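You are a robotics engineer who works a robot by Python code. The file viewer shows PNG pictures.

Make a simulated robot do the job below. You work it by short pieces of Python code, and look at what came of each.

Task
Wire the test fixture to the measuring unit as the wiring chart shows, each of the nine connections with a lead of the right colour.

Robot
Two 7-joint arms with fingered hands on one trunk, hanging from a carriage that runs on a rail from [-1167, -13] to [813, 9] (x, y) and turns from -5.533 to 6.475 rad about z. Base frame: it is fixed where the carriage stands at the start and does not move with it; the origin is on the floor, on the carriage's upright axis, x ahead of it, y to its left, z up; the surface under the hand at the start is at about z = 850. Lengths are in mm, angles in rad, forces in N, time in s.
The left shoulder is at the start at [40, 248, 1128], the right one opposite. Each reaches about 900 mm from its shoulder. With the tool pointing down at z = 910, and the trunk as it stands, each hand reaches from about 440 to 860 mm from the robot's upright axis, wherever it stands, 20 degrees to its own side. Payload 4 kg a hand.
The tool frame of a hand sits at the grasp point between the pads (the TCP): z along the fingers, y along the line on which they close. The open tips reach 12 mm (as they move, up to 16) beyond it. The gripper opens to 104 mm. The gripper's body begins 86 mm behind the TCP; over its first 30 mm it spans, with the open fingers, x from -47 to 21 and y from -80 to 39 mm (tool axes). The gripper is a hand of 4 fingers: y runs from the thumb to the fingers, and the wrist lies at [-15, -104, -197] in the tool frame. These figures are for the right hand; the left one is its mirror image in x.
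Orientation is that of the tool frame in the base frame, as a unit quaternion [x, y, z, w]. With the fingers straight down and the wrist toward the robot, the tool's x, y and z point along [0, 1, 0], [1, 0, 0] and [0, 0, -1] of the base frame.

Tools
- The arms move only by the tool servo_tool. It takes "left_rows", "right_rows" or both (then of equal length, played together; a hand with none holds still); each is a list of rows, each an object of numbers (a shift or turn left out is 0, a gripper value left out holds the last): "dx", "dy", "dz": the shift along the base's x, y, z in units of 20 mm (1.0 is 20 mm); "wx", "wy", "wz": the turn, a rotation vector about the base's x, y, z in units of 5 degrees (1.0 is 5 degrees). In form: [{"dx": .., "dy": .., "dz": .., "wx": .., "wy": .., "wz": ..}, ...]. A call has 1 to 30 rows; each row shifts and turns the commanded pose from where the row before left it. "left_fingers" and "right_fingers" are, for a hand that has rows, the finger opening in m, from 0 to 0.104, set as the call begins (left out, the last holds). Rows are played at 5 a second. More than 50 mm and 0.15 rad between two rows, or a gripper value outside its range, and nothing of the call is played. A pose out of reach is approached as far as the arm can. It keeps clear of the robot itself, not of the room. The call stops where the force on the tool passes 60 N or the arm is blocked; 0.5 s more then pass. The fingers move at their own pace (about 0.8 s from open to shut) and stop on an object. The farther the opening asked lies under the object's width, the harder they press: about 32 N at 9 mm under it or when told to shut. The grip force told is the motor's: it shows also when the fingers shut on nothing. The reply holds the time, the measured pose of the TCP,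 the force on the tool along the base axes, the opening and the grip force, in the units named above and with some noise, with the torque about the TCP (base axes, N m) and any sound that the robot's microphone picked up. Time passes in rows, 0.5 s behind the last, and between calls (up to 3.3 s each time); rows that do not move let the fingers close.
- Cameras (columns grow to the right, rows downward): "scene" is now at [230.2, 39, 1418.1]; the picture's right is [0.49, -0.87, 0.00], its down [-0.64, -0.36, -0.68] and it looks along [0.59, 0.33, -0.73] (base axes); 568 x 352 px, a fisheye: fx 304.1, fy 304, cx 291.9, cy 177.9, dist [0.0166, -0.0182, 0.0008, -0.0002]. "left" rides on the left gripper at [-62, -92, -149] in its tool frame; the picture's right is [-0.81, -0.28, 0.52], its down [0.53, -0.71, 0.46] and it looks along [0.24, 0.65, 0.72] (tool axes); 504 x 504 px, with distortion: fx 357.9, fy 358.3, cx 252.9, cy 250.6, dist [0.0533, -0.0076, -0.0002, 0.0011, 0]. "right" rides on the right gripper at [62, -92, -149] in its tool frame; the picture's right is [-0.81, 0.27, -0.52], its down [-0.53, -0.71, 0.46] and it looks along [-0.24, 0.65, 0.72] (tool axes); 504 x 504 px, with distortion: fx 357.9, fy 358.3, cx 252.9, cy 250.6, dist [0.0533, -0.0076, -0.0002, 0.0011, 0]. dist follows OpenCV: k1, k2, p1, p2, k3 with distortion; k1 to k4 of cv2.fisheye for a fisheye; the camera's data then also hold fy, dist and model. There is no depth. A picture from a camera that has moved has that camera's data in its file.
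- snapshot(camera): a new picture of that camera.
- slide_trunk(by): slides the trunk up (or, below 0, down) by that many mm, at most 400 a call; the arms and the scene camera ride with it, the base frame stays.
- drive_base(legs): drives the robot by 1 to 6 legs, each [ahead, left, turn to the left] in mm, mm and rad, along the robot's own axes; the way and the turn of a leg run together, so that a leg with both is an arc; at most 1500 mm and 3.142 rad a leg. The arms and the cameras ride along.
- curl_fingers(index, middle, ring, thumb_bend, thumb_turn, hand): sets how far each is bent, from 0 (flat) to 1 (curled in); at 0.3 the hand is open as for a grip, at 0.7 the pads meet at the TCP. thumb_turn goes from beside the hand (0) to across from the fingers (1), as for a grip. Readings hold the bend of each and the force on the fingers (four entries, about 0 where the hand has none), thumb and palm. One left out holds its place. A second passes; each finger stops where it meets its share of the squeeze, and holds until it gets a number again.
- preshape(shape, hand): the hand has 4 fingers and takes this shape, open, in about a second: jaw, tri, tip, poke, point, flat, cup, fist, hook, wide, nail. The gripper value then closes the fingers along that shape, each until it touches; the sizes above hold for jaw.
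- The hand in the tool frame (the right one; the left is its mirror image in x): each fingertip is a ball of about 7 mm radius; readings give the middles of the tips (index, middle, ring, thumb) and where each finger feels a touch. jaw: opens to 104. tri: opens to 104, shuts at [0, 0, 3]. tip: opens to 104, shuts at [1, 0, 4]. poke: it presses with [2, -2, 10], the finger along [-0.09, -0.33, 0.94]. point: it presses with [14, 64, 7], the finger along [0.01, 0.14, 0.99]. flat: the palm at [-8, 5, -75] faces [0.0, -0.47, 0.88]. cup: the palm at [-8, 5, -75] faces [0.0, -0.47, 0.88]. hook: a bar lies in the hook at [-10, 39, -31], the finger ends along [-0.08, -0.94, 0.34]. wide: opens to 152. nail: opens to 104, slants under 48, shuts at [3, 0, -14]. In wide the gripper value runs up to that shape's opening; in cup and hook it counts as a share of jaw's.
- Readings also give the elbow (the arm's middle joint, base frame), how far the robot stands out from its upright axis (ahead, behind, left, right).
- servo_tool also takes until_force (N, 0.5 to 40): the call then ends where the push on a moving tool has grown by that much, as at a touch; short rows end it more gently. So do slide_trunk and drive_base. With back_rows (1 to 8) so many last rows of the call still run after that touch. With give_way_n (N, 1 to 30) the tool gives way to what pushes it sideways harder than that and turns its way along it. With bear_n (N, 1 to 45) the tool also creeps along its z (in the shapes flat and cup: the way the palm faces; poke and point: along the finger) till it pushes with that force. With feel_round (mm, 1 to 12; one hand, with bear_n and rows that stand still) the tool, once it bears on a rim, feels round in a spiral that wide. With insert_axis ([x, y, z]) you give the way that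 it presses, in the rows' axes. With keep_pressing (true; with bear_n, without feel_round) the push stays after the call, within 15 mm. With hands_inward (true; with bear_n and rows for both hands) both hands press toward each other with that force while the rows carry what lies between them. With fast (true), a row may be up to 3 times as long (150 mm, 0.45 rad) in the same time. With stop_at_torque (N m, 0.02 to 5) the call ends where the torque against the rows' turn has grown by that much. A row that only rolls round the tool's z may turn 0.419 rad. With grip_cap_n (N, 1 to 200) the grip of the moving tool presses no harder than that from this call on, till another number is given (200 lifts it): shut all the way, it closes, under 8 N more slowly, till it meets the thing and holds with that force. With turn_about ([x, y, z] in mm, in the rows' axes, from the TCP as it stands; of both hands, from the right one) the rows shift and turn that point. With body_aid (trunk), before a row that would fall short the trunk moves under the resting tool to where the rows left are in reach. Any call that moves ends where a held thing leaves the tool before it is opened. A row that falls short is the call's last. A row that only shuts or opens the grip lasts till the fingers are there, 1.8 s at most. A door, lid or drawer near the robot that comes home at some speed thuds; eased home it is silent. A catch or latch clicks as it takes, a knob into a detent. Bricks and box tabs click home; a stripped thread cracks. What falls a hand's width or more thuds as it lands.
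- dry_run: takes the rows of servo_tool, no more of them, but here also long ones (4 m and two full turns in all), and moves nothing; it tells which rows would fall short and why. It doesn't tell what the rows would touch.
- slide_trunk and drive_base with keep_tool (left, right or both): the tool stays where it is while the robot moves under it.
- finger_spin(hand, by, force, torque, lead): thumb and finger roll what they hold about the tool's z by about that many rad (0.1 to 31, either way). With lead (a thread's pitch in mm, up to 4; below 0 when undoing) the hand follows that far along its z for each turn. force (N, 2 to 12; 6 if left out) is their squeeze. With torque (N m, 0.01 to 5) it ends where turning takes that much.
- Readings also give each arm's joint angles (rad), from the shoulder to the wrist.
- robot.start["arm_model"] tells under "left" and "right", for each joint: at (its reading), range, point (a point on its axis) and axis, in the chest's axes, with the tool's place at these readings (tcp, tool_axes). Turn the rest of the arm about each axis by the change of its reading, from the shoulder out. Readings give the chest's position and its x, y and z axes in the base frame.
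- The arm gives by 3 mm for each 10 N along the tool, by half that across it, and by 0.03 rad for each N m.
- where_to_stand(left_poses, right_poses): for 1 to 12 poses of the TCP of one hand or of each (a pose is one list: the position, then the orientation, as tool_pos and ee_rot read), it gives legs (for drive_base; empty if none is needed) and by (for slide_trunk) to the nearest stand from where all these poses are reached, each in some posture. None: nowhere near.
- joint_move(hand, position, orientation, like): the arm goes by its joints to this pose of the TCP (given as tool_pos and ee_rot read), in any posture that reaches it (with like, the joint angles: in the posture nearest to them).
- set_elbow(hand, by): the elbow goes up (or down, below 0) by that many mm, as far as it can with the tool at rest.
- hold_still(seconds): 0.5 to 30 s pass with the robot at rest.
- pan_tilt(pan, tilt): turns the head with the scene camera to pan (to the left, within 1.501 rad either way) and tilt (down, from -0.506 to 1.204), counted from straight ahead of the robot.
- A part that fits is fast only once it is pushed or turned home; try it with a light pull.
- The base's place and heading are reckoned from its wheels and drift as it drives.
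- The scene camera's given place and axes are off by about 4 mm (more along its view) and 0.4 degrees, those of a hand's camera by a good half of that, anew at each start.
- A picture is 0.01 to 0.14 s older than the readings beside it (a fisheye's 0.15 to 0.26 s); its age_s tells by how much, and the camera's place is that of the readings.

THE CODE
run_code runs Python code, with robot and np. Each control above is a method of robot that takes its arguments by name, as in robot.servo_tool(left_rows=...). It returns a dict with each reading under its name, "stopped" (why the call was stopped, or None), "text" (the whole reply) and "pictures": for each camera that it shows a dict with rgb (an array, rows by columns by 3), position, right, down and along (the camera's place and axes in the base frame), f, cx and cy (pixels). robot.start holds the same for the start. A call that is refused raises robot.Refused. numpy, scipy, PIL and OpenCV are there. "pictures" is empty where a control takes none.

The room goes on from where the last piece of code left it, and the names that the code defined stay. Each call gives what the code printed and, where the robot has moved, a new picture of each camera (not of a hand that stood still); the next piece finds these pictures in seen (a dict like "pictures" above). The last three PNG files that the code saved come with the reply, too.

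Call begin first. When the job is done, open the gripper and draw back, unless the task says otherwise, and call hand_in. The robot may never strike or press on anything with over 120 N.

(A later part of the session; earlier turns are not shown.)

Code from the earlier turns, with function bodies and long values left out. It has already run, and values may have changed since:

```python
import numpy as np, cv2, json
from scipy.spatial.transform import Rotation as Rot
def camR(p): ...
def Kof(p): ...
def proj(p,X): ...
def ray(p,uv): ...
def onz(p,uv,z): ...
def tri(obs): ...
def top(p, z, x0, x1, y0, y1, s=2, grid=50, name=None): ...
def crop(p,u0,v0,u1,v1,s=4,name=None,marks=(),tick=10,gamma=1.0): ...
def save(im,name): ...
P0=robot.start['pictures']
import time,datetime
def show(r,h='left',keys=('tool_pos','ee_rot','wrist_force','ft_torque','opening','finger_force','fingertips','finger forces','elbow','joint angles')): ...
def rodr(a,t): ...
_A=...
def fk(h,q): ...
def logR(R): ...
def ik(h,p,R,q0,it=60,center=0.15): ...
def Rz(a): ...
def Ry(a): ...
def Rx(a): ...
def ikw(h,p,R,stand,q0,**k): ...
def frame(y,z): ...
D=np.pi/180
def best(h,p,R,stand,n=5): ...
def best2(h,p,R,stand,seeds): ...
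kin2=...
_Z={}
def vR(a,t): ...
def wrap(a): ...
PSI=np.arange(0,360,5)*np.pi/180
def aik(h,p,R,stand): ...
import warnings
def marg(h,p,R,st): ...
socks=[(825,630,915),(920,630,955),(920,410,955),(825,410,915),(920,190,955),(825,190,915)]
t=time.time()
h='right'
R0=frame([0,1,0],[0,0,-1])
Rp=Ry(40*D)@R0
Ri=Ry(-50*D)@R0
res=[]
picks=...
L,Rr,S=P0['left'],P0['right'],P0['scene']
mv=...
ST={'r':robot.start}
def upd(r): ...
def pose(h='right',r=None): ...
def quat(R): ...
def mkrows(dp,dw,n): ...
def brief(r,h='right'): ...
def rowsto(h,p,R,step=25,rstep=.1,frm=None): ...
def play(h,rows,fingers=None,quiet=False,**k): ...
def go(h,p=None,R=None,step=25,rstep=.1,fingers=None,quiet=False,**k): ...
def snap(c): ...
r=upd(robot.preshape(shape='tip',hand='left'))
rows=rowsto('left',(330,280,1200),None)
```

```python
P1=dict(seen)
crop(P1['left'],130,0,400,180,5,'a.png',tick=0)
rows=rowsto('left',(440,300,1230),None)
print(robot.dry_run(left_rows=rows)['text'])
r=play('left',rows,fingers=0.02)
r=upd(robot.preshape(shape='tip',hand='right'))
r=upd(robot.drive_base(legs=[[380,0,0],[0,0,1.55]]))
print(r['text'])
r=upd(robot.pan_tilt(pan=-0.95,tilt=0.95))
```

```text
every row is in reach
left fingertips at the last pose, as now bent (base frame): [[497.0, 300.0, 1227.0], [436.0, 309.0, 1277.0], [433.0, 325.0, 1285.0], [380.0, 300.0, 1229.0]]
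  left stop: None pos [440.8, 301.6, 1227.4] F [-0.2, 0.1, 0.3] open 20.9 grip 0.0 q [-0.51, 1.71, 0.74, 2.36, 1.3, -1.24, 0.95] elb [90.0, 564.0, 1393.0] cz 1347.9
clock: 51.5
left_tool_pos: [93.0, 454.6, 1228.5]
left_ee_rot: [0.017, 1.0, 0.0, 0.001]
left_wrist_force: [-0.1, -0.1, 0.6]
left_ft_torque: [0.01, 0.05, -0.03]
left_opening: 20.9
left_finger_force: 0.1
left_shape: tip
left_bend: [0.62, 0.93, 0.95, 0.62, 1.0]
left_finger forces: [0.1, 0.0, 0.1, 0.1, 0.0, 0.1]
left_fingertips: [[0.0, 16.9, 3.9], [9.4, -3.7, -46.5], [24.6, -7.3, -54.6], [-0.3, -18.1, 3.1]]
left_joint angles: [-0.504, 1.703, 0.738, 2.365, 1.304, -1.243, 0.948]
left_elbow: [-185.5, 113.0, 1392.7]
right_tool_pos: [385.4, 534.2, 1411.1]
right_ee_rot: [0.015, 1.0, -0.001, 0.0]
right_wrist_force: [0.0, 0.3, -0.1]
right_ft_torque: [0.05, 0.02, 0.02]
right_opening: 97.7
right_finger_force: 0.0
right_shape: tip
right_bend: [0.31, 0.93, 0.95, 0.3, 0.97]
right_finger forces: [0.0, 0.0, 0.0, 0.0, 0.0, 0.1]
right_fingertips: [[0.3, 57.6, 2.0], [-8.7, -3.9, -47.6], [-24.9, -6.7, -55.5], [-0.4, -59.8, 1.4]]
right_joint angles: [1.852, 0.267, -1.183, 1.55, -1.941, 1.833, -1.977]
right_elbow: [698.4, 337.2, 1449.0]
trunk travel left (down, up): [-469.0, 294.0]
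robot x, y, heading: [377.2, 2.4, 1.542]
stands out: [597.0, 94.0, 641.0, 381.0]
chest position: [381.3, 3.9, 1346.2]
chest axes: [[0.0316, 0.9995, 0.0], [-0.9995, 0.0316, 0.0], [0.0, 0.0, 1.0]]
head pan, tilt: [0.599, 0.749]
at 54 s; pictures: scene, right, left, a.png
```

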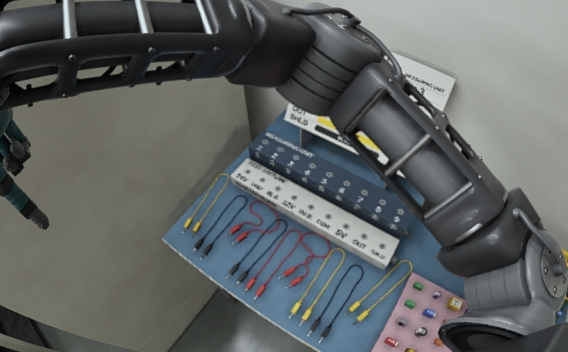

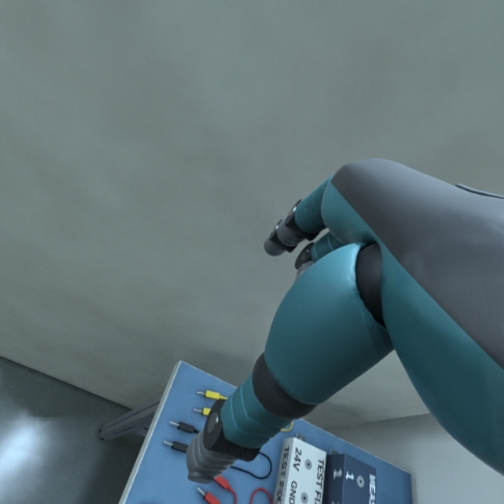

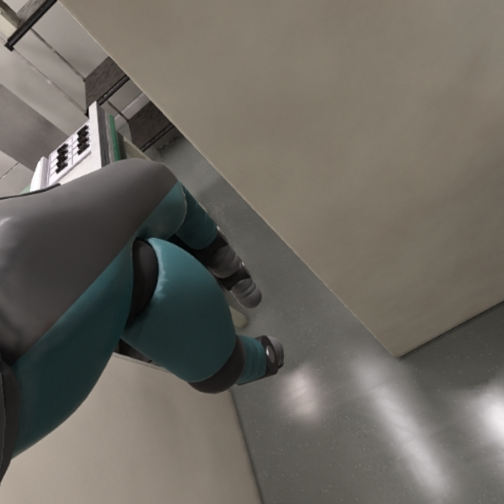

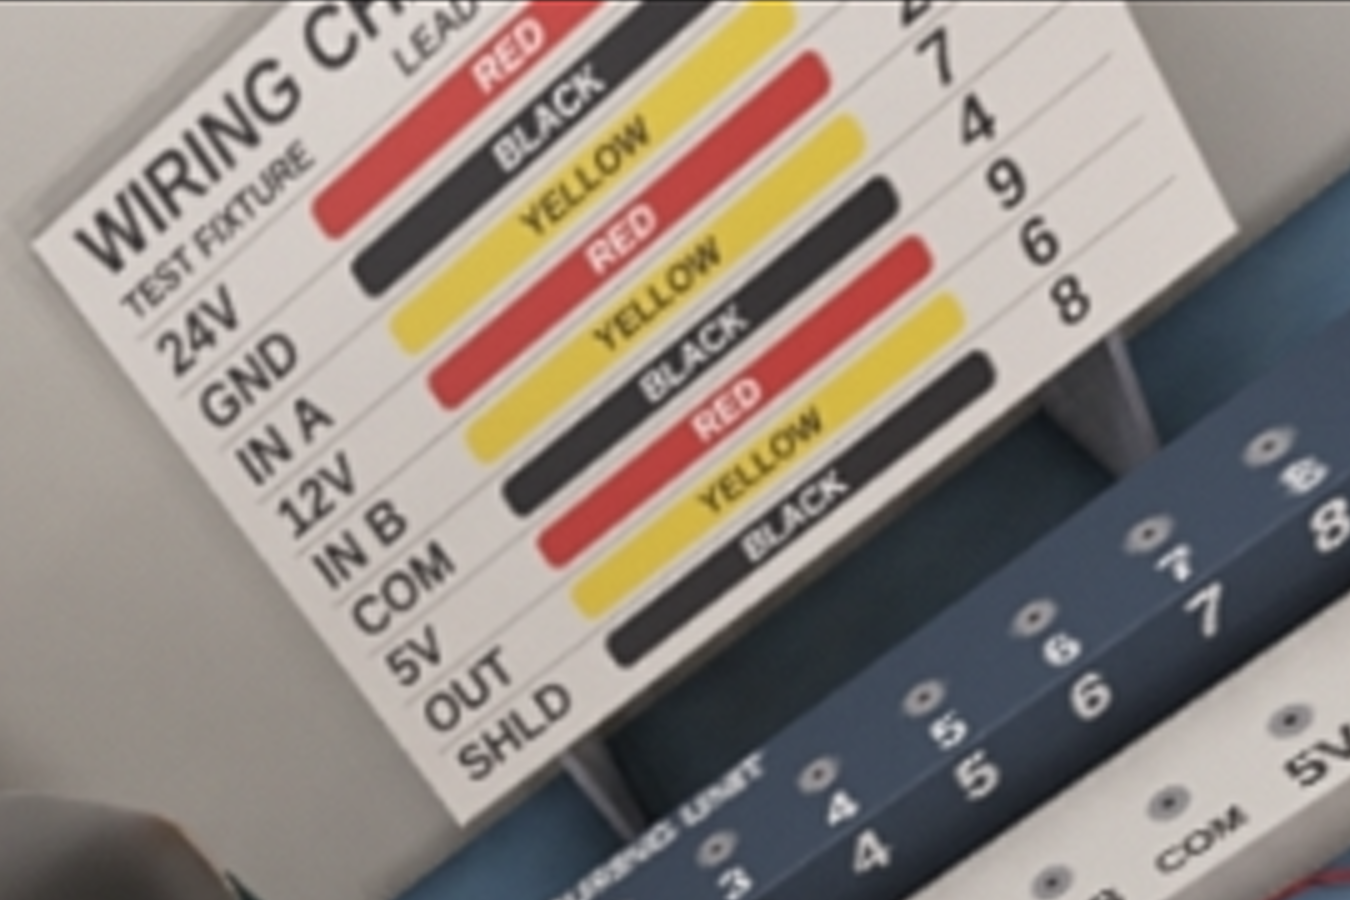

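```python
def stand(r=None):
    r=r or ST['r']; a=r['chest axes'][0]; return (r['chest position'][0],np.arctan2(a[1],a[0]),r['chest position'][2])
print(stand())
def sols(h,p,R,st=None,n=4):
    Q,m,E=aik(h,p,R,st or stand()); out=[]
    for i in np.argsort(-m):
        if all(np.abs(Q[i]-Q[j]).max()>1.2 for j in out): out.append(i)
    for i in out[:n]: print('   ',np.round(Q[i],2),'%.2f'%m[i],np.round(E[i]))
    return Q[out]
for p,R in [((575,595,865),Rp),((570,400,865),Rp),((650,130,865),Rp),((750,500,1020),R0),((920,630,955),Ri),((825,410,915),Ri),((920,190,955),Ri)]:
    print(p); sols('right',p,R,(381,1.54,1380))
```

```text
(381.3, np.float64(1.538891199030956), 1346.2)
(575, 595, 865)
    [ 0.52  0.64 -0.92  1.19  1.57 -0.4   0.09] 0.94 [ 810.  184. 1152.]
    [ 1.03  0.73 -1.82  1.19  0.15  0.12  2.08] 0.74 [ 830.  252. 1239.]
    [ 1.16  0.69 -2.05  1.19 -2.26 -0.16 -1.66] 0.52 [ 823.  270. 1260.]
    [ 0.3  -0.1   0.34  1.19  0.69 -1.06 -0.36] 0.31 [ 613.  160. 1079.]
(570, 400, 865)
    [ 0.26  1.08 -1.14  1.83  0.03 -0.14  1.75] 0.68 [ 905.   86. 1211.]
    [-0.25  0.77 -0.43  1.83  1.03 -0.4   0.38] 0.68 [ 845.   -2. 1138.]
    [ 0.88  1.09 -1.89  1.83  2.21  0.28 -0.19] 0.65 [ 909.  156. 1261.]
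    [-0.07  0.95 -0.71  1.83 -2.3   0.24 -2.39] 0.56 [ 882.   38. 1173.]
(650, 130, 865)
    [-0.62  1.46 -0.94  2.04  1.3   0.6   0.24] 0.47 [ 949.    6. 1320.]
    [2.52 1.68 2.2  2.04 1.3  0.6  0.24] 0.36 [ 949.    6. 1320.]
    [-0.92 -0.21  0.6   2.04  1.37 -1.23 -0.86] 0.19 [ 572. -203. 1166.]
    [-0.92 -0.21  0.6   2.04 -1.77  1.23  2.28] 0.19 [ 572. -203. 1166.]
(750, 500, 1020)
    [ 0.07  0.16  0.26  2.    0.29 -1.47 -0.19] 0.51 [ 691.   87. 1064.]
    [ 1.21  1.36 -1.63  2.    0.76 -0.77  0.98] 0.51 [ 944.  119. 1343.]
    [ 1.21  1.36 -1.63  2.   -2.39  0.77 -2.16] 0.48 [ 944.  119. 1343.]
    [ 0.16  1.13 -0.41  2.   -2.43  1.01 -2.5 ] 0.43 [ 920.   79. 1237.]
(920, 630, 955)
    [ 0.54  0.7  -0.68  1.24 -0.16 -1.01  0.32] 0.99 [ 830.  185. 1170.]
    [ 1.25  0.85 -1.9   1.24  0.26 -0.99  0.89] 0.66 [ 863.  249. 1296.]
    [ 0.45 -0.04  0.45  1.24  2.43  0.69  2.61] 0.36 [ 635.  203. 1100.]
    [ 0.48 -0.09  0.52  1.24 -0.74 -0.66 -0.59] 0.31 [ 622.  209. 1104.]
(825, 410, 915)
    [ 0.32  1.1  -1.13  1.97 -0.25 -1.44  0.9 ] 0.55 [ 910.   93. 1222.]
    [-0.35  0.04  0.1   1.97 -0.71 -0.88 -0.14] 0.44 [ 643.  -45. 1065.]
    [-0.26  0.7  -0.35  1.97  2.62  1.25 -2.71] 0.24 [ 831.   -6. 1127.]
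    [-0.31 -0.18  0.24  1.97  2.42  0.74  2.78] 0.22 [ 576.  -30. 1066.]
(920, 190, 955)
    [-0.92 -0.15  0.56  2.32 -0.12 -0.48 -0.54] 0.19 [ 590. -204. 1164.]
    [-0.7   1.77 -0.75  2.32 -0.49 -1.48  1.61] 0.19 [ 954.   72. 1399.]
    [ 0.81  1.73 -2.16  2.32 -0.58 -1.36  1.4 ] 0.19 [ 954.   -4. 1386.]
    [-0.7   1.77 -0.75  2.32  2.65  1.48 -1.54] 0.19 [ 954.   72. 1399.]
at 54 s; pictures: none, as the robot has not moved
```

```python
r=upd(robot.servo_tool(right_rows=[{}]*3,right_fingers=0.028))
r=upd(robot.joint_move(hand='right',position=[650,450,1130],orientation=quat(R0),like=[0.5,0.9,-0.6,2.0,0.4,-1.2,0.4])); brief(r)
r=upd(robot.slide_trunk(by=30)); brief(r)
```

```text
right stop: None pos [649.2, 450.3, 1129.8] F [-0.8, -0.4, 0.1] open 26.2 grip 0.0 q [0.37, 0.98, -0.32, 2.37, 0.75, -1.58, 0.78] elb [898.0, 124.0, 1183.0] cz 1346.7
  right stop: None pos [650.9, 449.3, 1160.7] F [-0.1, -0.1, -0.7] open 26.2 grip 0.0 q [0.38, 0.99, -0.33, 2.37, 0.76, -1.58, 0.79] elb [898.0, 126.0, 1213.0] cz 1375.2
at 65 s; pictures: scene, right, left
```

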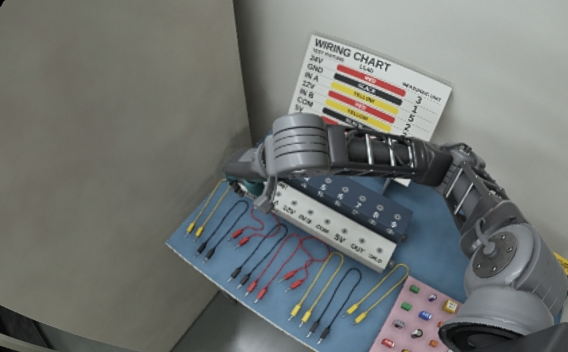

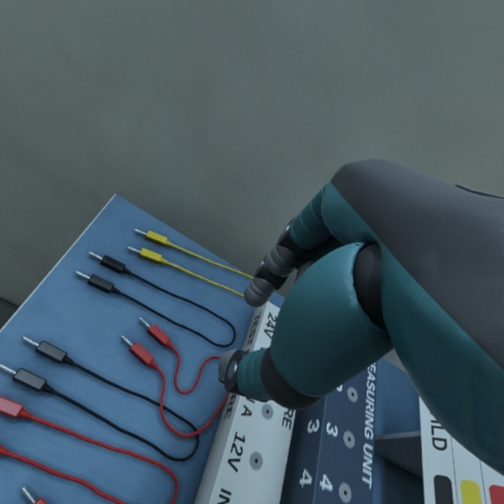

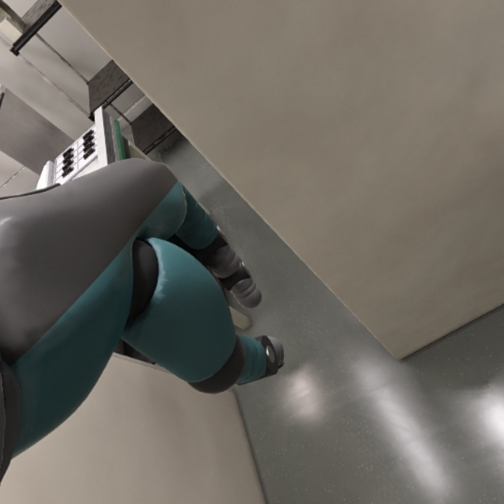

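```python
safe = r'''
BOX={'table':((511,-520,0),(1200,712,850)),'fix':((785,146,850),(872,670,890)),'unit':((878,146,850),(962,670,932)),'chart':((1020,230,850),(1200,660,1260)),'wall':((60,778,0),(1300,900,2500)),'board':((520,-500,850),(1100,70,890))}
HS={'cam':((62,-92,-149),28),'wrist':((-15,-104,-197),55),'palm':((-12,-20,-105),38),'palm2':((-12,-60,-135),42),'thumb':((0,-45,-55),20),'knuck':((-24,12,-50),14),'idx':((5,30,-50),14)}
def clear(h,p,R):
    out=[]
    for n,(c,rad) in HS.items():
        c=np.array(c,float)*([1,1,1] if h=='right' else [-1,1,1]); X=p+R@c
        for b,(lo,hi) in BOX.items():
            out.append((np.linalg.norm(np.maximum(0,np.maximum(np.array(lo)-X,X-np.array(hi))))-rad,n,b))
    return min(out)
def pathclear(h,p,R,frm=None):
    p0,R0_=frm or pose(h); p=np.array(p,float); dw=Rot.from_matrix(R@R0_.T).as_rotvec()
    return min(clear(h,p0+(p-p0)*t,Rot.from_rotvec(dw*t).as_matrix()@R0_) for t in np.linspace(0,1,12))
def sgo(h,p=None,R=None,need=3,dry=True,**k):
    p0,R0_=pose(h); p=p0 if p is None else np.array(p,float); R=R0_ if R is None else R
    c=pathclear(h,p,R)
    if c[0]<need: raise Exception('clearance %s'%(c,))
    if dry:
        t=robot.dry_run(**{h+'_rows':rowsto(h,p,R,max(k.get('step',25),25),.1)[:30]})['text']
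        if 'every row is in reach' not in t: raise Exception(t)
    return go(h,p,R,**k)
'''
open('safe.py','w').write(safe); exec(safe)
SV=[]
for p,R in [((790,520,1020),Ry(-25*D)@R0),((825,570,960),Ri),((905,570,1000),Ri),((905,400,1000),Ri),((825,400,965),Ri),((825,250,965),Rz(20*D)@Ri),((905,250,1000),Rz(20*D)@Ri)]:
    r=sgo('right',p,R); robot.hold_still(seconds=0.5); SV.append(snap('right'))
save(np.hstack([s['rgb'] for s in SV[:4]]),'a.png'); save(np.hstack([s['rgb'] for s in SV[4:]]),'b.png')
```

```text
right stop: None pos [790.5, 520.9, 1021.0] F [0.6, -0.1, 0.9] open 26.2 grip 0.1 q [0.32, 1.0, -0.56, 1.97, 0.31, -1.3, 0.53] elb [895.0, 111.0, 1207.0] cz 1375.2
Traceback (most recent call last):
  File "code14", line 27, in <module>
    r=sgo('right',p,R); robot.hold_still(seconds=0.5); SV.append(snap('right'))
                                                                 ~~~~^^^^^^^^^
KeyError: 'right_tool_pos'
at 67 s; pictures: scene, right
```

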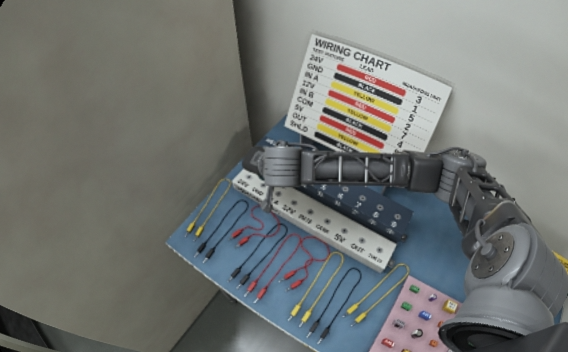

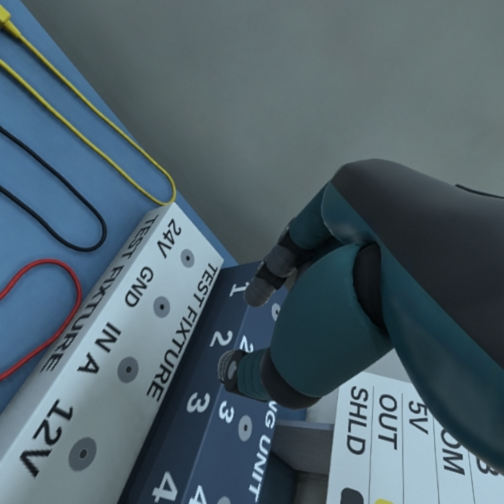

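```python
print(ST['r'].keys(), ST['r']['text'])
def snap(c,wait=0.5):
    r=upd(robot.hold_still(seconds=wait)) if wait else ST['r']
    p=dict(robot.snapshot(camera=c)['pictures'][c])
    if c!='scene': p['tp'],p['tR']=pose(c,r); p['tips']=r[c+'_fingertips']; p['q']=r[c+'_joint angles']
    return p
SV=[snap('right')]
for p,R in [((825,570,960),Ri),((905,570,1000),Ri),((905,400,1000),Ri),((825,400,965),Ri),((825,250,965),Rz(20*D)@Ri),((905,250,1000),Rz(20*D)@Ri)]:
    r=sgo('right',p,R); SV.append(snap('right'))
save(np.hstack([s['rgb'] for s in SV[:4]]),'a.png'); save(np.hstack([s['rgb'] for s in SV[4:]]),'b.png')
for s in SV: print(np.round(s['tR'].T@(s['position']-s['tp']),2),np.round((s['tR'].T@camR(s)).T.ravel(),4))
```

```text
dict_keys(['stopped', 'text', 'taken', 'pictures']) taken
  right stop: None pos [824.2, 570.4, 957.6] F [0.5, -1.1, 0.7] open 26.2 grip 0.0 q [0.46, 0.77, -0.81, 1.6, -0.19, -1.31, 0.46] elb [843.0, 160.0, 1159.0] cz 1375.2
  right stop: None pos [905.8, 571.5, 1000.8] F [0.5, 0.2, -0.2] open 26.2 grip 0.1 q [0.46, 0.94, -0.74, 1.63, -0.04, -1.2, 0.4] elb [884.0, 140.0, 1200.0] cz 1375.8
  right stop: None pos [905.1, 396.8, 999.0] F [0.4, -0.2, -0.1] open 26.2 grip 0.0 q [-0.01, 1.44, -0.68, 2.15, -0.07, -1.3, 0.87] elb [947.0, 48.0, 1316.0] cz 1375.8
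  right stop: None pos [824.1, 401.5, 965.8] F [-0.1, -0.3, -0.5] open 26.2 grip 0.0 q [0.08, 1.13, -0.79, 2.13, -0.24, -1.48, 0.74] elb [913.0, 60.0, 1221.0] cz 1375.3
  right stop: None pos [826.5, 252.4, 965.0] F [-0.3, 0.3, -0.1] open 26.2 grip 0.0 q [-0.32, 1.63, -1.0, 2.42, -0.7, -1.35, 1.22] elb [957.0, 40.0, 1364.0] cz 1375.2
  right stop: None pos [903.2, 248.6, 1000.9] F [0.4, -0.3, 1.1] open 26.2 grip 0.0 q [-0.3, 1.95, -1.08, 2.4, -0.72, -1.22, 1.53] elb [943.0, 70.0, 1462.0] cz 1375.2
[  63.19  -92.65 -148.4 ] [-0.8094  0.2761 -0.5182 -0.5343 -0.7123  0.4551 -0.2435  0.6453  0.7241]
[  61.12  -93.66 -149.9 ] [-0.8112  0.2762 -0.5154 -0.5326 -0.7133  0.4558 -0.2418  0.6443  0.7257]
[  62.79  -93.68 -148.71] [-0.8101  0.2744 -0.5181 -0.5333 -0.7124  0.4565 -0.2437  0.6459  0.7234]
[  62.25  -91.88 -150.3 ] [-0.8103  0.2754 -0.5171 -0.5329 -0.7134  0.4551 -0.2435  0.6444  0.7249]
[  62.59  -92.2  -149.5 ] [-0.8098  0.2725 -0.5195 -0.5325 -0.7129  0.4563 -0.246   0.6462  0.7224]
[  62.57  -92.07 -151.37] [-0.8089  0.2759 -0.5192 -0.5345 -0.7129  0.454  -0.2448  0.6448  0.7241]
[  62.33  -91.64 -149.54] [-0.8113  0.2751 -0.5159 -0.5322 -0.7129  0.4567 -0.2421  0.6451  0.7248]
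at 80 s; pictures: scene, right, b.png
```

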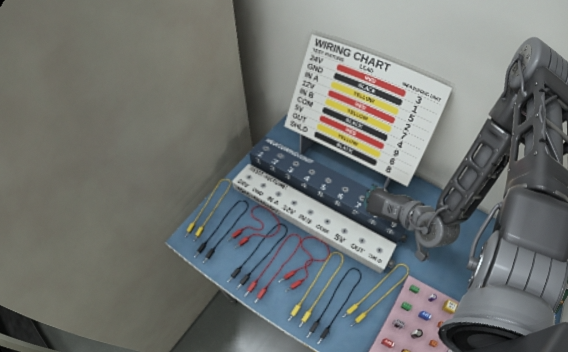

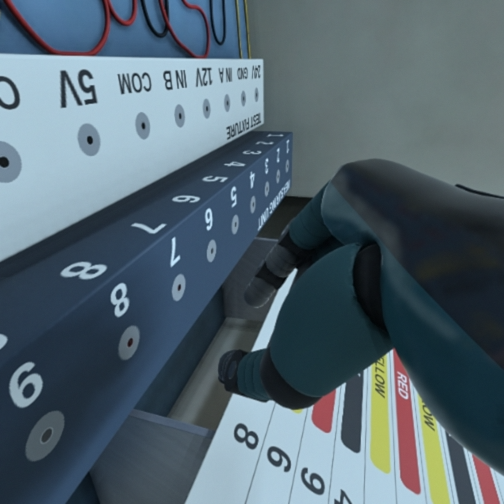

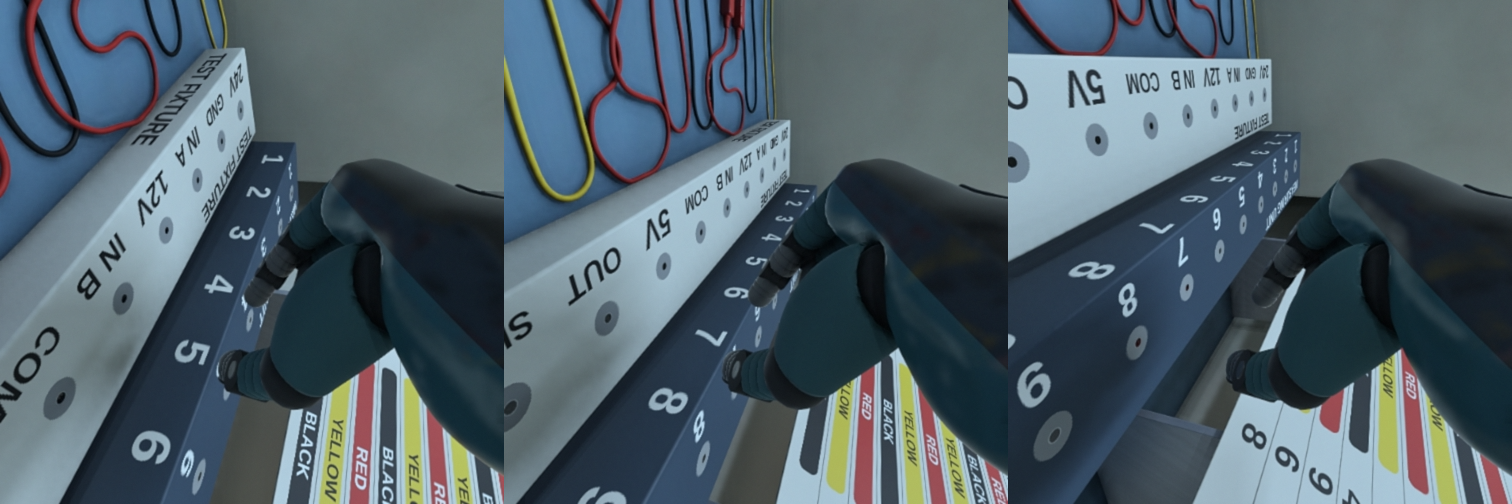

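```python
def blob(p,uv,rad=4):
    g=p['rgb'].astype(float).mean(2); u,v=uv
    for it in range(4):
        U,V=np.meshgrid(np.arange(int(round(u))-rad,int(round(u))+rad+1),np.arange(int(round(v))-rad,int(round(v))+rad+1))
        if U.min()<0 or V.min()<0 or U.max()>=g.shape[1] or V.max()>=g.shape[0]: return None
        w=g[V,U]; w=np.maximum(0,(np.median(w)*.65+w.min()*.35)-w)
        if w.sum()==0: return None
        u,v=(w*U).sum()/w.sum(),(w*V).sum()/w.sum()
    return np.array([u,v])
for i in range(6):
    r=upd(robot.hold_still(seconds=0.5 if i<4 else 3)); p=robot.snapshot(camera='right')['pictures']['right']
    print(r['clock'],r['right_tool_pos'],r['right_ee_rot'],r['chest position'],p['position'],p['along'],np.round(blob(p,(90,139)),2),np.round(blob(p,(129,343)),2))
```

```text
80.6 [903.0, 248.6, 1000.9] [-0.156, 0.892, 0.074, 0.418] [379.5, 4.3, 1375.2] [ 788.6  109.7 1048.5] [ 0.45    0.8492 -0.2766] [ 89.51 139.82] [129.72 342.36]
81.1 [903.0, 248.7, 1000.9] [-0.156, 0.892, 0.074, 0.418] [379.5, 4.3, 1375.2] [ 788.6  109.7 1048.5] [ 0.4499  0.8492 -0.2766] [ 89.49 139.89] [129.74 342.36]
81.7 [903.0, 248.7, 1000.9] [-0.156, 0.892, 0.074, 0.418] [379.5, 4.3, 1375.2] [ 788.6  109.7 1048.5] [ 0.4499  0.8492 -0.2766] [ 89.5  139.86] [129.7  342.37]
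82.2 [903.0, 248.6, 1000.9] [-0.156, 0.892, 0.074, 0.418] [379.5, 4.3, 1375.2] [ 788.7  109.7 1048.5] [ 0.45    0.8492 -0.2766] [ 89.48 139.8 ] [129.68 342.36]
85.2 [903.0, 248.6, 1000.9] [-0.156, 0.892, 0.074, 0.418] [379.5, 4.3, 1375.2] [ 788.7  109.7 1048.5] [ 0.45    0.8492 -0.2766] [ 89.48 139.82] [129.67 342.37]
88.2 [903.0, 248.7, 1000.9] [-0.156, 0.892, 0.074, 0.418] [379.5, 4.3, 1375.2] [ 788.6  109.7 1048.5] [ 0.45    0.8492 -0.2766] [ 89.47 139.82] [129.68 342.37]
at 88 s; pictures: scene
```

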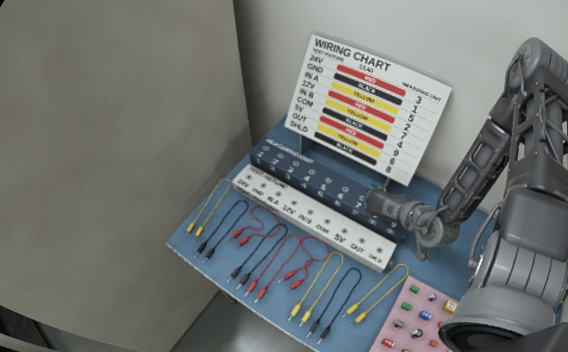

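```python
for p,R in [((870,300,1000),Ry(-15*D)@R0),((880,420,985),R0),((900,560,990),R0),((850,520,1000),Ry(25*D)@R0),((850,520,985),Rz(-30*D)@Ry(-20*D)@R0),((870,520,990),Rz(35*D)@Ry(-35*D)@R0),((830,560,1000),Rx(-25*D)@Ry(-15*D)@R0)]:
    try:
        r=sgo('right',p,R); SV.append(snap('right',0.8))
    except Exception as e: print(p,e)
save(np.vstack([np.hstack([s['rgb'] for s in SV[7:10]]),np.hstack([s['rgb'] for s in SV[-3:]])]),'a.png')
print(tri([(SV[6],(129.7,342.4)),(SV[5],(199,456.5))]),tri([(SV[6],(89.5,139.8)),(SV[5],(160,266))]))
```

```text
right stop: None pos [870.7, 299.7, 999.4] F [0.7, 0.4, 0.2] open 26.2 grip 0.0 q [-0.1, 2.06, -0.92, 2.35, -0.2, -0.61, 1.87] elb [927.0, 60.0, 1506.0] cz 1375.2
  right stop: None pos [880.5, 420.9, 984.2] F [0.9, 0.5, 0.2] open 26.2 grip 0.0 q [-0.5, 1.96, -0.35, 1.94, 0.19, -0.2, 1.72] elb [940.0, 104.0, 1464.0] cz 1377.8
  right stop: None pos [901.2, 558.7, 989.9] F [0.2, 0.3, 0.3] open 26.2 grip 0.1 q [-1.06, 2.27, 0.1, 1.48, 0.44, 0.04, 1.8] elb [883.0, 229.0, 1457.0] cz 1377.8
  right stop: None pos [849.7, 518.7, 1001.4] F [0.5, 0.2, 0.3] open 26.2 grip 0.0 q [-1.04, 2.05, 0.17, 1.51, 0.39, 0.34, 1.91] elb [924.0, 175.0, 1432.0] cz 1378.4
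  right stop: None pos [849.5, 519.7, 984.2] F [-0.2, 0.3, 0.2] open 26.2 grip 0.2 q [-1.1, 2.5, 0.23, 1.75, 0.91, -0.84, 1.84] elb [826.0, 278.0, 1468.0] cz 1375.7
  right stop: None pos [868.3, 521.9, 990.2] F [0.3, 0.1, -0.1] open 26.2 grip 0.1 q [-0.97, 2.11, 0.1, 1.84, -0.27, -0.42, 1.5] elb [912.0, 182.0, 1448.0] cz 1377.7
  right stop: None pos [831.7, 559.8, 999.8] F [0.7, -0.3, -0.2] open 26.2 grip 0.1 q [-1.16, 2.5, 0.34, 1.39, 1.85, -0.63, 0.39] elb [823.0, 286.0, 1458.0] cz 1376.7
(array([919.88745809, 235.00512459, 936.41473368]), [[0.9, -0.6], [-0.8, 0.6]]) (array([823.94770713, 288.6636115 , 892.51067486]), [[0.9, -0.3], [-0.7, 0.3]])
at 108 s; pictures: scene, right, a.png
```

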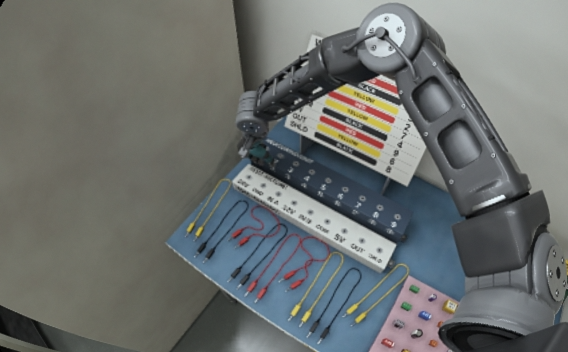

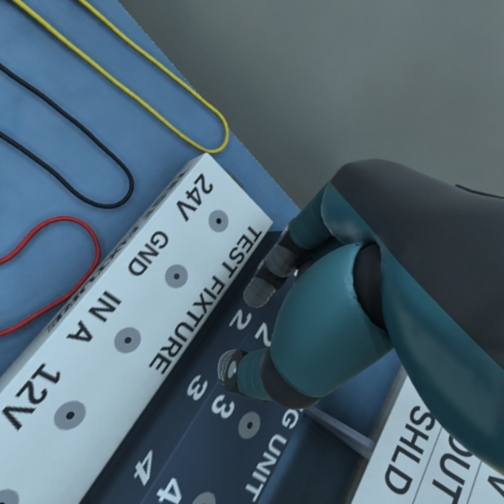

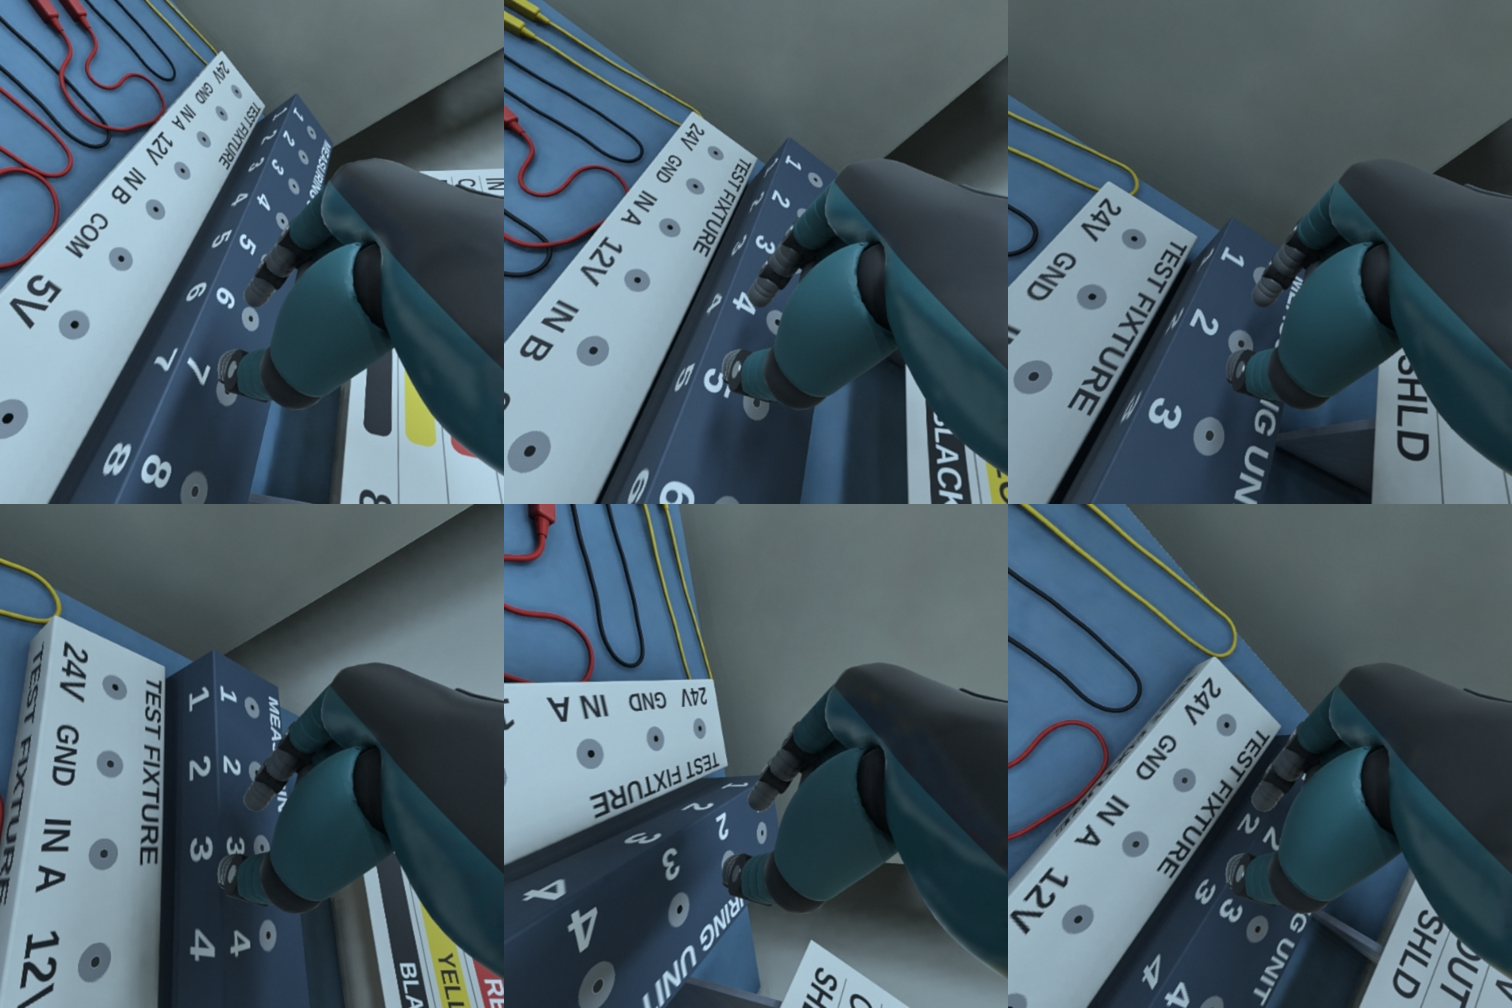

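```python
def patch(p,c,half=16,s=4):
    a=(np.arange(2*half*s)+.5)/s-half
    Y,X=np.meshgrid(c[1]-a,c[0]-a)
    uv=proj(p,np.stack([X,Y,np.full_like(X,c[2])],-1)).astype(np.float32)
    return cv2.remap(p['rgb'],uv[...,0],uv[...,1],cv2.INTER_CUBIC),uv,X,Y
SK={}
for i in range(1,10):
    SK['F%d'%i]=np.array([823.,289+56*(7-i),891]); SK['U%d'%i]=np.array([918.,233+56*(8-i),934])
def ringfit(p,c,sign,rr=8.5,search=7):
    im,uv,X,Y=patch(p,c,20,4)
    if uv[40:-40,40:-40].min()<1 or uv[40:-40,40:-40].max()>502: return None
    g=im.astype(np.float32).mean(2)
    a=(np.arange(89)-44)/4; r=np.hypot(*np.meshgrid(a,a))
    T=np.clip((rr-r)/1.0,-.5,.5)*sign; T[r<3.5]=0; T[r>11]=0
    m=(r>3.5)&(r<11); T[m]-=T[m].mean()
    c_=cv2.matchTemplate(g,T.astype(np.float32),cv2.TM_CCOEFF_NORMED,mask=m.astype(np.float32))
    c_[~np.isfinite(c_)]=0
    i,j=np.unravel_index(c_.argmax(),c_.shape)
    if not(0<i<c_.shape[0]-1 and 0<j<c_.shape[1]-1): return None
    di=.5*(c_[i-1,j]-c_[i+1,j])/(c_[i-1,j]-2*c_[i,j]+c_[i+1,j]); dj=.5*(c_[i,j-1]-c_[i,j+1])/(c_[i,j-1]-2*c_[i,j]+c_[i,j+1])
    P=np.array([X[i+44,0]-di/4,Y[0,j+44]-dj/4,c[2]])
    return proj(p,P),c_[i,j],P,im
OB=[];tiles=[]
for k,s in enumerate(SV):
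    for n,c in SK.items():
        d=c-s['position']
        if np.linalg.norm(d)>380 or -d[2]/np.linalg.norm(d)<.3: continue
        f=ringfit(s,c,-1 if n[0]=='F' else 1)
        if f and f[1]>.85:
            OB.append((k,n,f[0],f[1])); t=f[3].copy(); cv2.putText(t,'%d %s %.2f'%(k,n,f[1]),(2,12),0,.4,(0,255,0)); cv2.circle(t,(int(80+(c[1]-f[2][1])*4),int(80+(c[0]-f[2][0])*4)),34,(255,0,255),1); tiles.append(t)
print(len(OB))
while len(tiles)%10: tiles.append(tiles[0]*0)
save(np.vstack([np.hstack(tiles[i:i+10]) for i in range(0,len(tiles),10)]),'a.png')
```

```text
73
at 108 s; pictures: a.png
```

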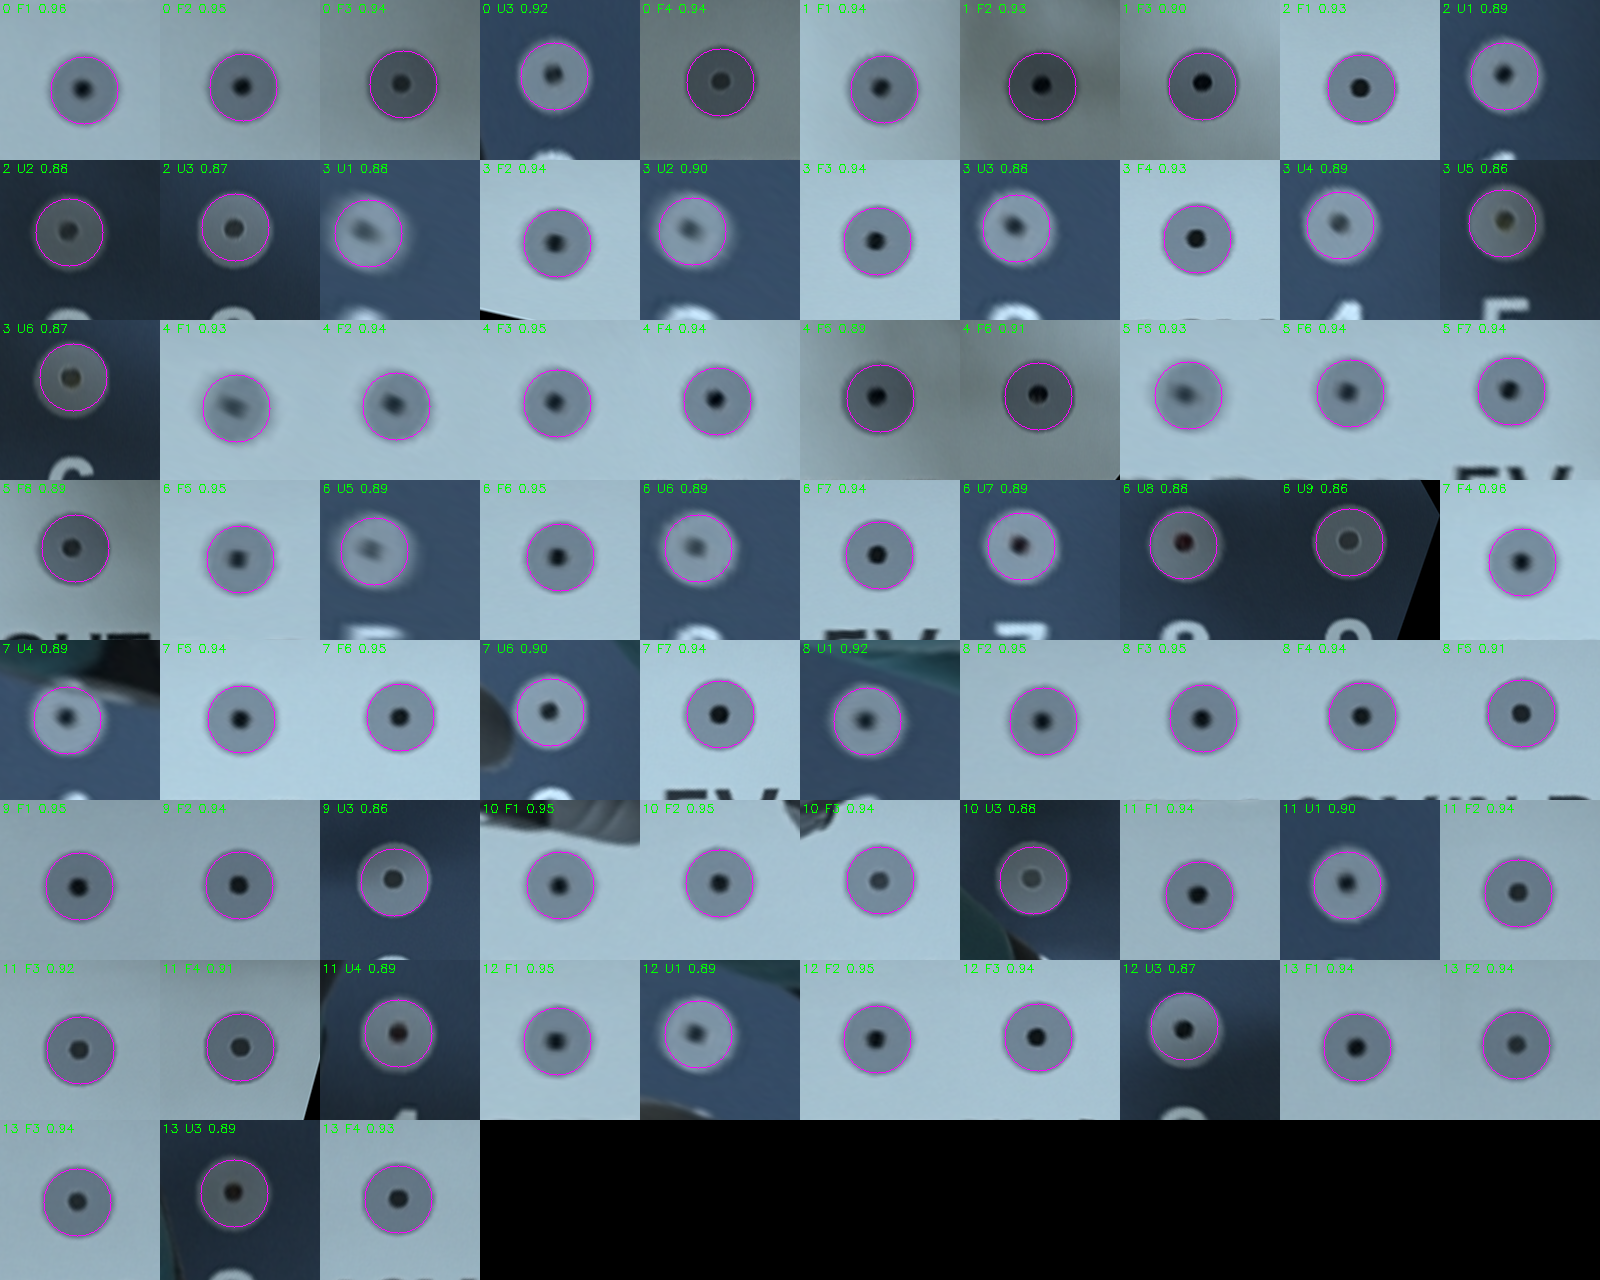

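```python
from scipy.optimize import least_squares
def holefit(p,c):
    c=np.array(c,float)
    for it in range(3):
        im,uv,X,Y=patch(p,c,6,6); g=im.astype(float).mean(2); r=np.hypot(X-c[0],Y-c[1])
        bg=np.median(g[(r>4.2)&(r<5.8)]); w=np.maximum(0,bg-(bg-g[r<3].min())*.3-g)*(r<4.5)
        c[0]=(w*X).sum()/w.sum(); c[1]=(w*Y).sum()/w.sum()
    return proj(p,c),c
OB2=[]
for k,n,uv,sc in OB:
    c=onz(SV[k],uv,SK[n][2]); OB2.append((k,n,holefit(SV[k],c)[0]))
def adj(p,x):
    q=dict(p); Rc=camR(p); Rn=Rc@Rot.from_rotvec(x[3:6]).as_matrix()
    q['position']=p['position']+Rc@x[:3]; q['right'],q['down'],q['along']=Rn.T
    return q
def socketsof(y):
    out={}
    d=np.array([np.sin(y[6]),-np.cos(y[6]),0])
    for i in range(1,10):
        out['F%d'%i]=y[0:3]+d*y[7]*(i-5); out['U%d'%i]=y[3:6]+d*y[7]*(i-5)
    return out
def resid(x,src):
    S_=socketsof(x[6:14]); out=[]
    cams=[adj(s,x) for s in src]
    for k,n,uv in OB2: out.append(proj(cams[k],S_[n])-uv)
    return np.r_[np.ravel(out),x[:3]/10,x[3:6]/.03]
x0=np.r_[np.zeros(6),SK['F5'],SK['U5'],0,56]
Mp=np.mean([s['tR'].T@(s['position']-s['tp']) for s in SV],0); MR=Rot.from_matrix([s['tR'].T@camR(s) for s in SV]).mean().as_matrix()
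print(Mp,MR.T)
def fromtool(s):
    q=dict(s); q['position']=s['tp']+s['tR']@Mp; q['right'],q['down'],q['along']=(s['tR']@MR).T; return q
for name,src in [('tool',[fromtool(s) for s in SV]),('cam',SV)]:
    f=least_squares(resid,x0,args=(src,)); e=f.fun[:-6].reshape(-1,2)
    print(name,np.round(f.x,4),'rms',np.sqrt((e**2).mean()))
    for k in range(len(SV)):
        m=[i for i,o in enumerate(OB2) if o[0]==k]; print('  ',k,np.round(e[m].mean(0),2),np.round(e[m].std(0),2))
```

```text
[  62.46770574  -92.49295508 -149.51872587] [[-0.81026772  0.27534568 -0.51734996]
 [-0.53302865 -0.71317988  0.45525259]
 [-0.24361175  0.64463883  0.72463377]]
tool [ 2.788000e-01 -2.650000e-02  8.418000e-01  3.900000e-03 -8.000000e-04
  3.700000e-03  8.230633e+02  4.024999e+02  8.907463e+02  9.182291e+02
  4.032858e+02  9.360991e+02  9.000000e-03  5.615860e+01] rms 0.6918833776610086
   0 [ 0.14 -0.26] [0.19 0.09]
   1 [1.49 0.98] [0.29 0.08]
   2 [-0.68  0.84] [0.13 0.27]
   3 [ 0.06 -0.76] [0.2  0.38]
   4 [ 0.65 -0.33] [0.04 0.69]
   5 [-0.57 -0.4 ] [0.49 0.08]
   6 [0.   0.27] [0.13 0.16]
   7 [0.35 1.11] [0.14 0.19]
   8 [0.45 0.94] [0.18 0.16]
   9 [0.   0.45] [0.14 0.13]
   10 [ 0.45 -1.11] [0.28 0.55]
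   11 [-0.42 -0.36] [0.26 0.13]
   12 [ 0.05 -0.04] [0.41 0.15]
   13 [-1.49 -0.3 ] [0.25 0.26]
cam [-5.931000e-01 -2.718100e+00  2.040900e+00 -1.600000e-03  1.300000e-03
 -3.000000e-04  8.224640e+02  4.039296e+02  8.904884e+02  9.174061e+02
  4.049054e+02  9.355015e+02  7.900000e-03  5.592160e+01] rms 0.6121262052207482
   0 [ 0.65 -0.18] [0.11 0.07]
   1 [ 1.01 -0.55] [0.26 0.4 ]
   2 [ 0.28 -0.13] [0.18 0.22]
   3 [-0.78 -0.72] [0.36 0.33]
   4 [-0.37  0.16] [0.2  0.23]
   5 [-1.13  0.45] [0.18 0.06]
   6 [0.59 0.52] [0.3  0.06]
   7 [ 0.3  -0.16] [0.17 0.15]
   8 [-0.76 -0.93] [0.42 0.34]
   9 [0.02 0.78] [0.05 0.03]
   10 [-0.28  0.56] [0.24 0.16]
   11 [0.45 0.5 ] [0.49 0.48]
   12 [ 0.13 -0.08] [0.16 0.09]
   13 [0.18 0.53] [0.31 0.16]
at 108 s; pictures: none, as the robot has not moved
```

```python
def fuse(s,Mp=Mp,MR=MR):
    Rc=camR(s); U,_,Vt=np.linalg.svd(Rc); Rc=U@Vt
    R2=Rc@MR.T; p2=s['position']-R2@Mp
    R=Rot.from_matrix([R2,s['tR']]).mean().as_matrix(); p=(p2+s['tp'])/2
    q=dict(s); q['tp']=p;q['tR']=R; q['position']=p+R@Mp; q['right'],q['down'],q['along']=(R@MR).T
    return q
SVf=[fuse(s) for s in SV]; nv=len(SVf)
def resid2(x):
    S_=socketsof(x[6:14]); out=[]; e=x[14:].reshape(nv,6)
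    cams=[adj(adj(s,e[i]),x) for i,s in enumerate(SVf)]
    for k,n,uv in OB2: out.append((proj(cams[k],S_[n])-uv)/.12)
    return np.r_[np.ravel(out),x[:3]/2,x[3:6]/.004,(e/[.4,.4,.4,.001,.001,.001]).ravel()]
f=least_squares(resid2,np.r_[x0,np.zeros(6*nv)]); np.set_printoptions(suppress=True,linewidth=200)
print(np.round(f.x[:14],4), np.sqrt((f.fun[:2*len(OB2)]**2).mean())*.12)
print(np.round(np.sqrt(np.diag(np.linalg.inv(f.jac.T@f.jac)))[:14],4)); print(f.x[14:].reshape(nv,6).std(0))
CX=f.x[:6].copy(); SK=socketsof(f.x[6:14]); print({k:np.round(v,1).tolist() for k,v in SK.items()})
_snap0=snap
def look(c='right',wait=0.7):
    s=_snap0(c,wait)
    return adj(fuse(s),CX) if c=='right' else s
SVc=[adj(adj(s,f.x[14:].reshape(nv,6)[i]),CX) for i,s in enumerate(SVf)]
r=upd(robot.hold_still(seconds=.5))
sgo('right',(700,520,1080),R0)
Q=sols('right',(600,560,960),R0)
```

```text
[  0.3393  -1.1029   1.9389   0.0019  -0.0012   0.0032 822.9696 403.5023 890.8992 917.9405 404.3919 935.7561   0.0101  55.9819] 0.04347961622258864
[0.3631 0.4337 0.4659 0.0008 0.0009 0.001  0.3228 0.475  0.333  0.2845 0.4697 0.3302 0.0008 0.0565]
[0.25015699 0.24259014 0.27294738 0.00030429 0.00037609 0.00057379]
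{'F1': [820.7, 627.4, 890.9], 'U1': [915.7, 628.3, 935.8], 'F2': [821.3, 571.4, 890.9], 'U2': [916.2, 572.3, 935.8], 'F3': [821.8, 515.5, 890.9], 'U3': [916.8, 516.3, 935.8], 'F4': [822.4, 459.5, 890.9], 'U4': [917.4, 460.4, 935.8], 'F5': [823.0, 403.5, 890.9], 'U5': [917.9, 404.4, 935.8], 'F6': [823.5, 347.5, 890.9], 'U6': [918.5, 348.4, 935.8], 'F7': [824.1, 291.5, 890.9], 'U7': [919.1, 292.4, 935.8], 'F8': [824.7, 235.6, 890.9], 'U8': [919.6, 236.5, 935.8], 'F9': [825.2, 179.6, 890.9], 'U9': [920.2, 180.5, 935.8]}
  right stop: None pos [698.2, 519.0, 1080.5] F [-0.3, -0.6, -0.4] open 26.2 grip 0.1 q [-0.84, 2.2, 0.38, 2.06, 0.87, -0.6, 1.43] elb [888.0, 197.0, 1491.0] cz 1378.1
    [ 1.08  0.87 -1.56  1.78  0.55 -0.96  1.21] 0.74 [ 865.  233. 1269.]
    [ 0.21  0.31 -0.32  1.78  0.15 -1.27  0.35] 0.71 [ 721.  128. 1079.]
    [ 1.57  0.77 -2.19  1.78 -2.54  0.78 -1.57] 0.33 [ 844.  281. 1360.]
    [ 0.59  0.76 -0.94  1.78 -2.72  1.11 -2.26] 0.15 [ 840.  185. 1179.]
at 110 s; pictures: scene, right
```

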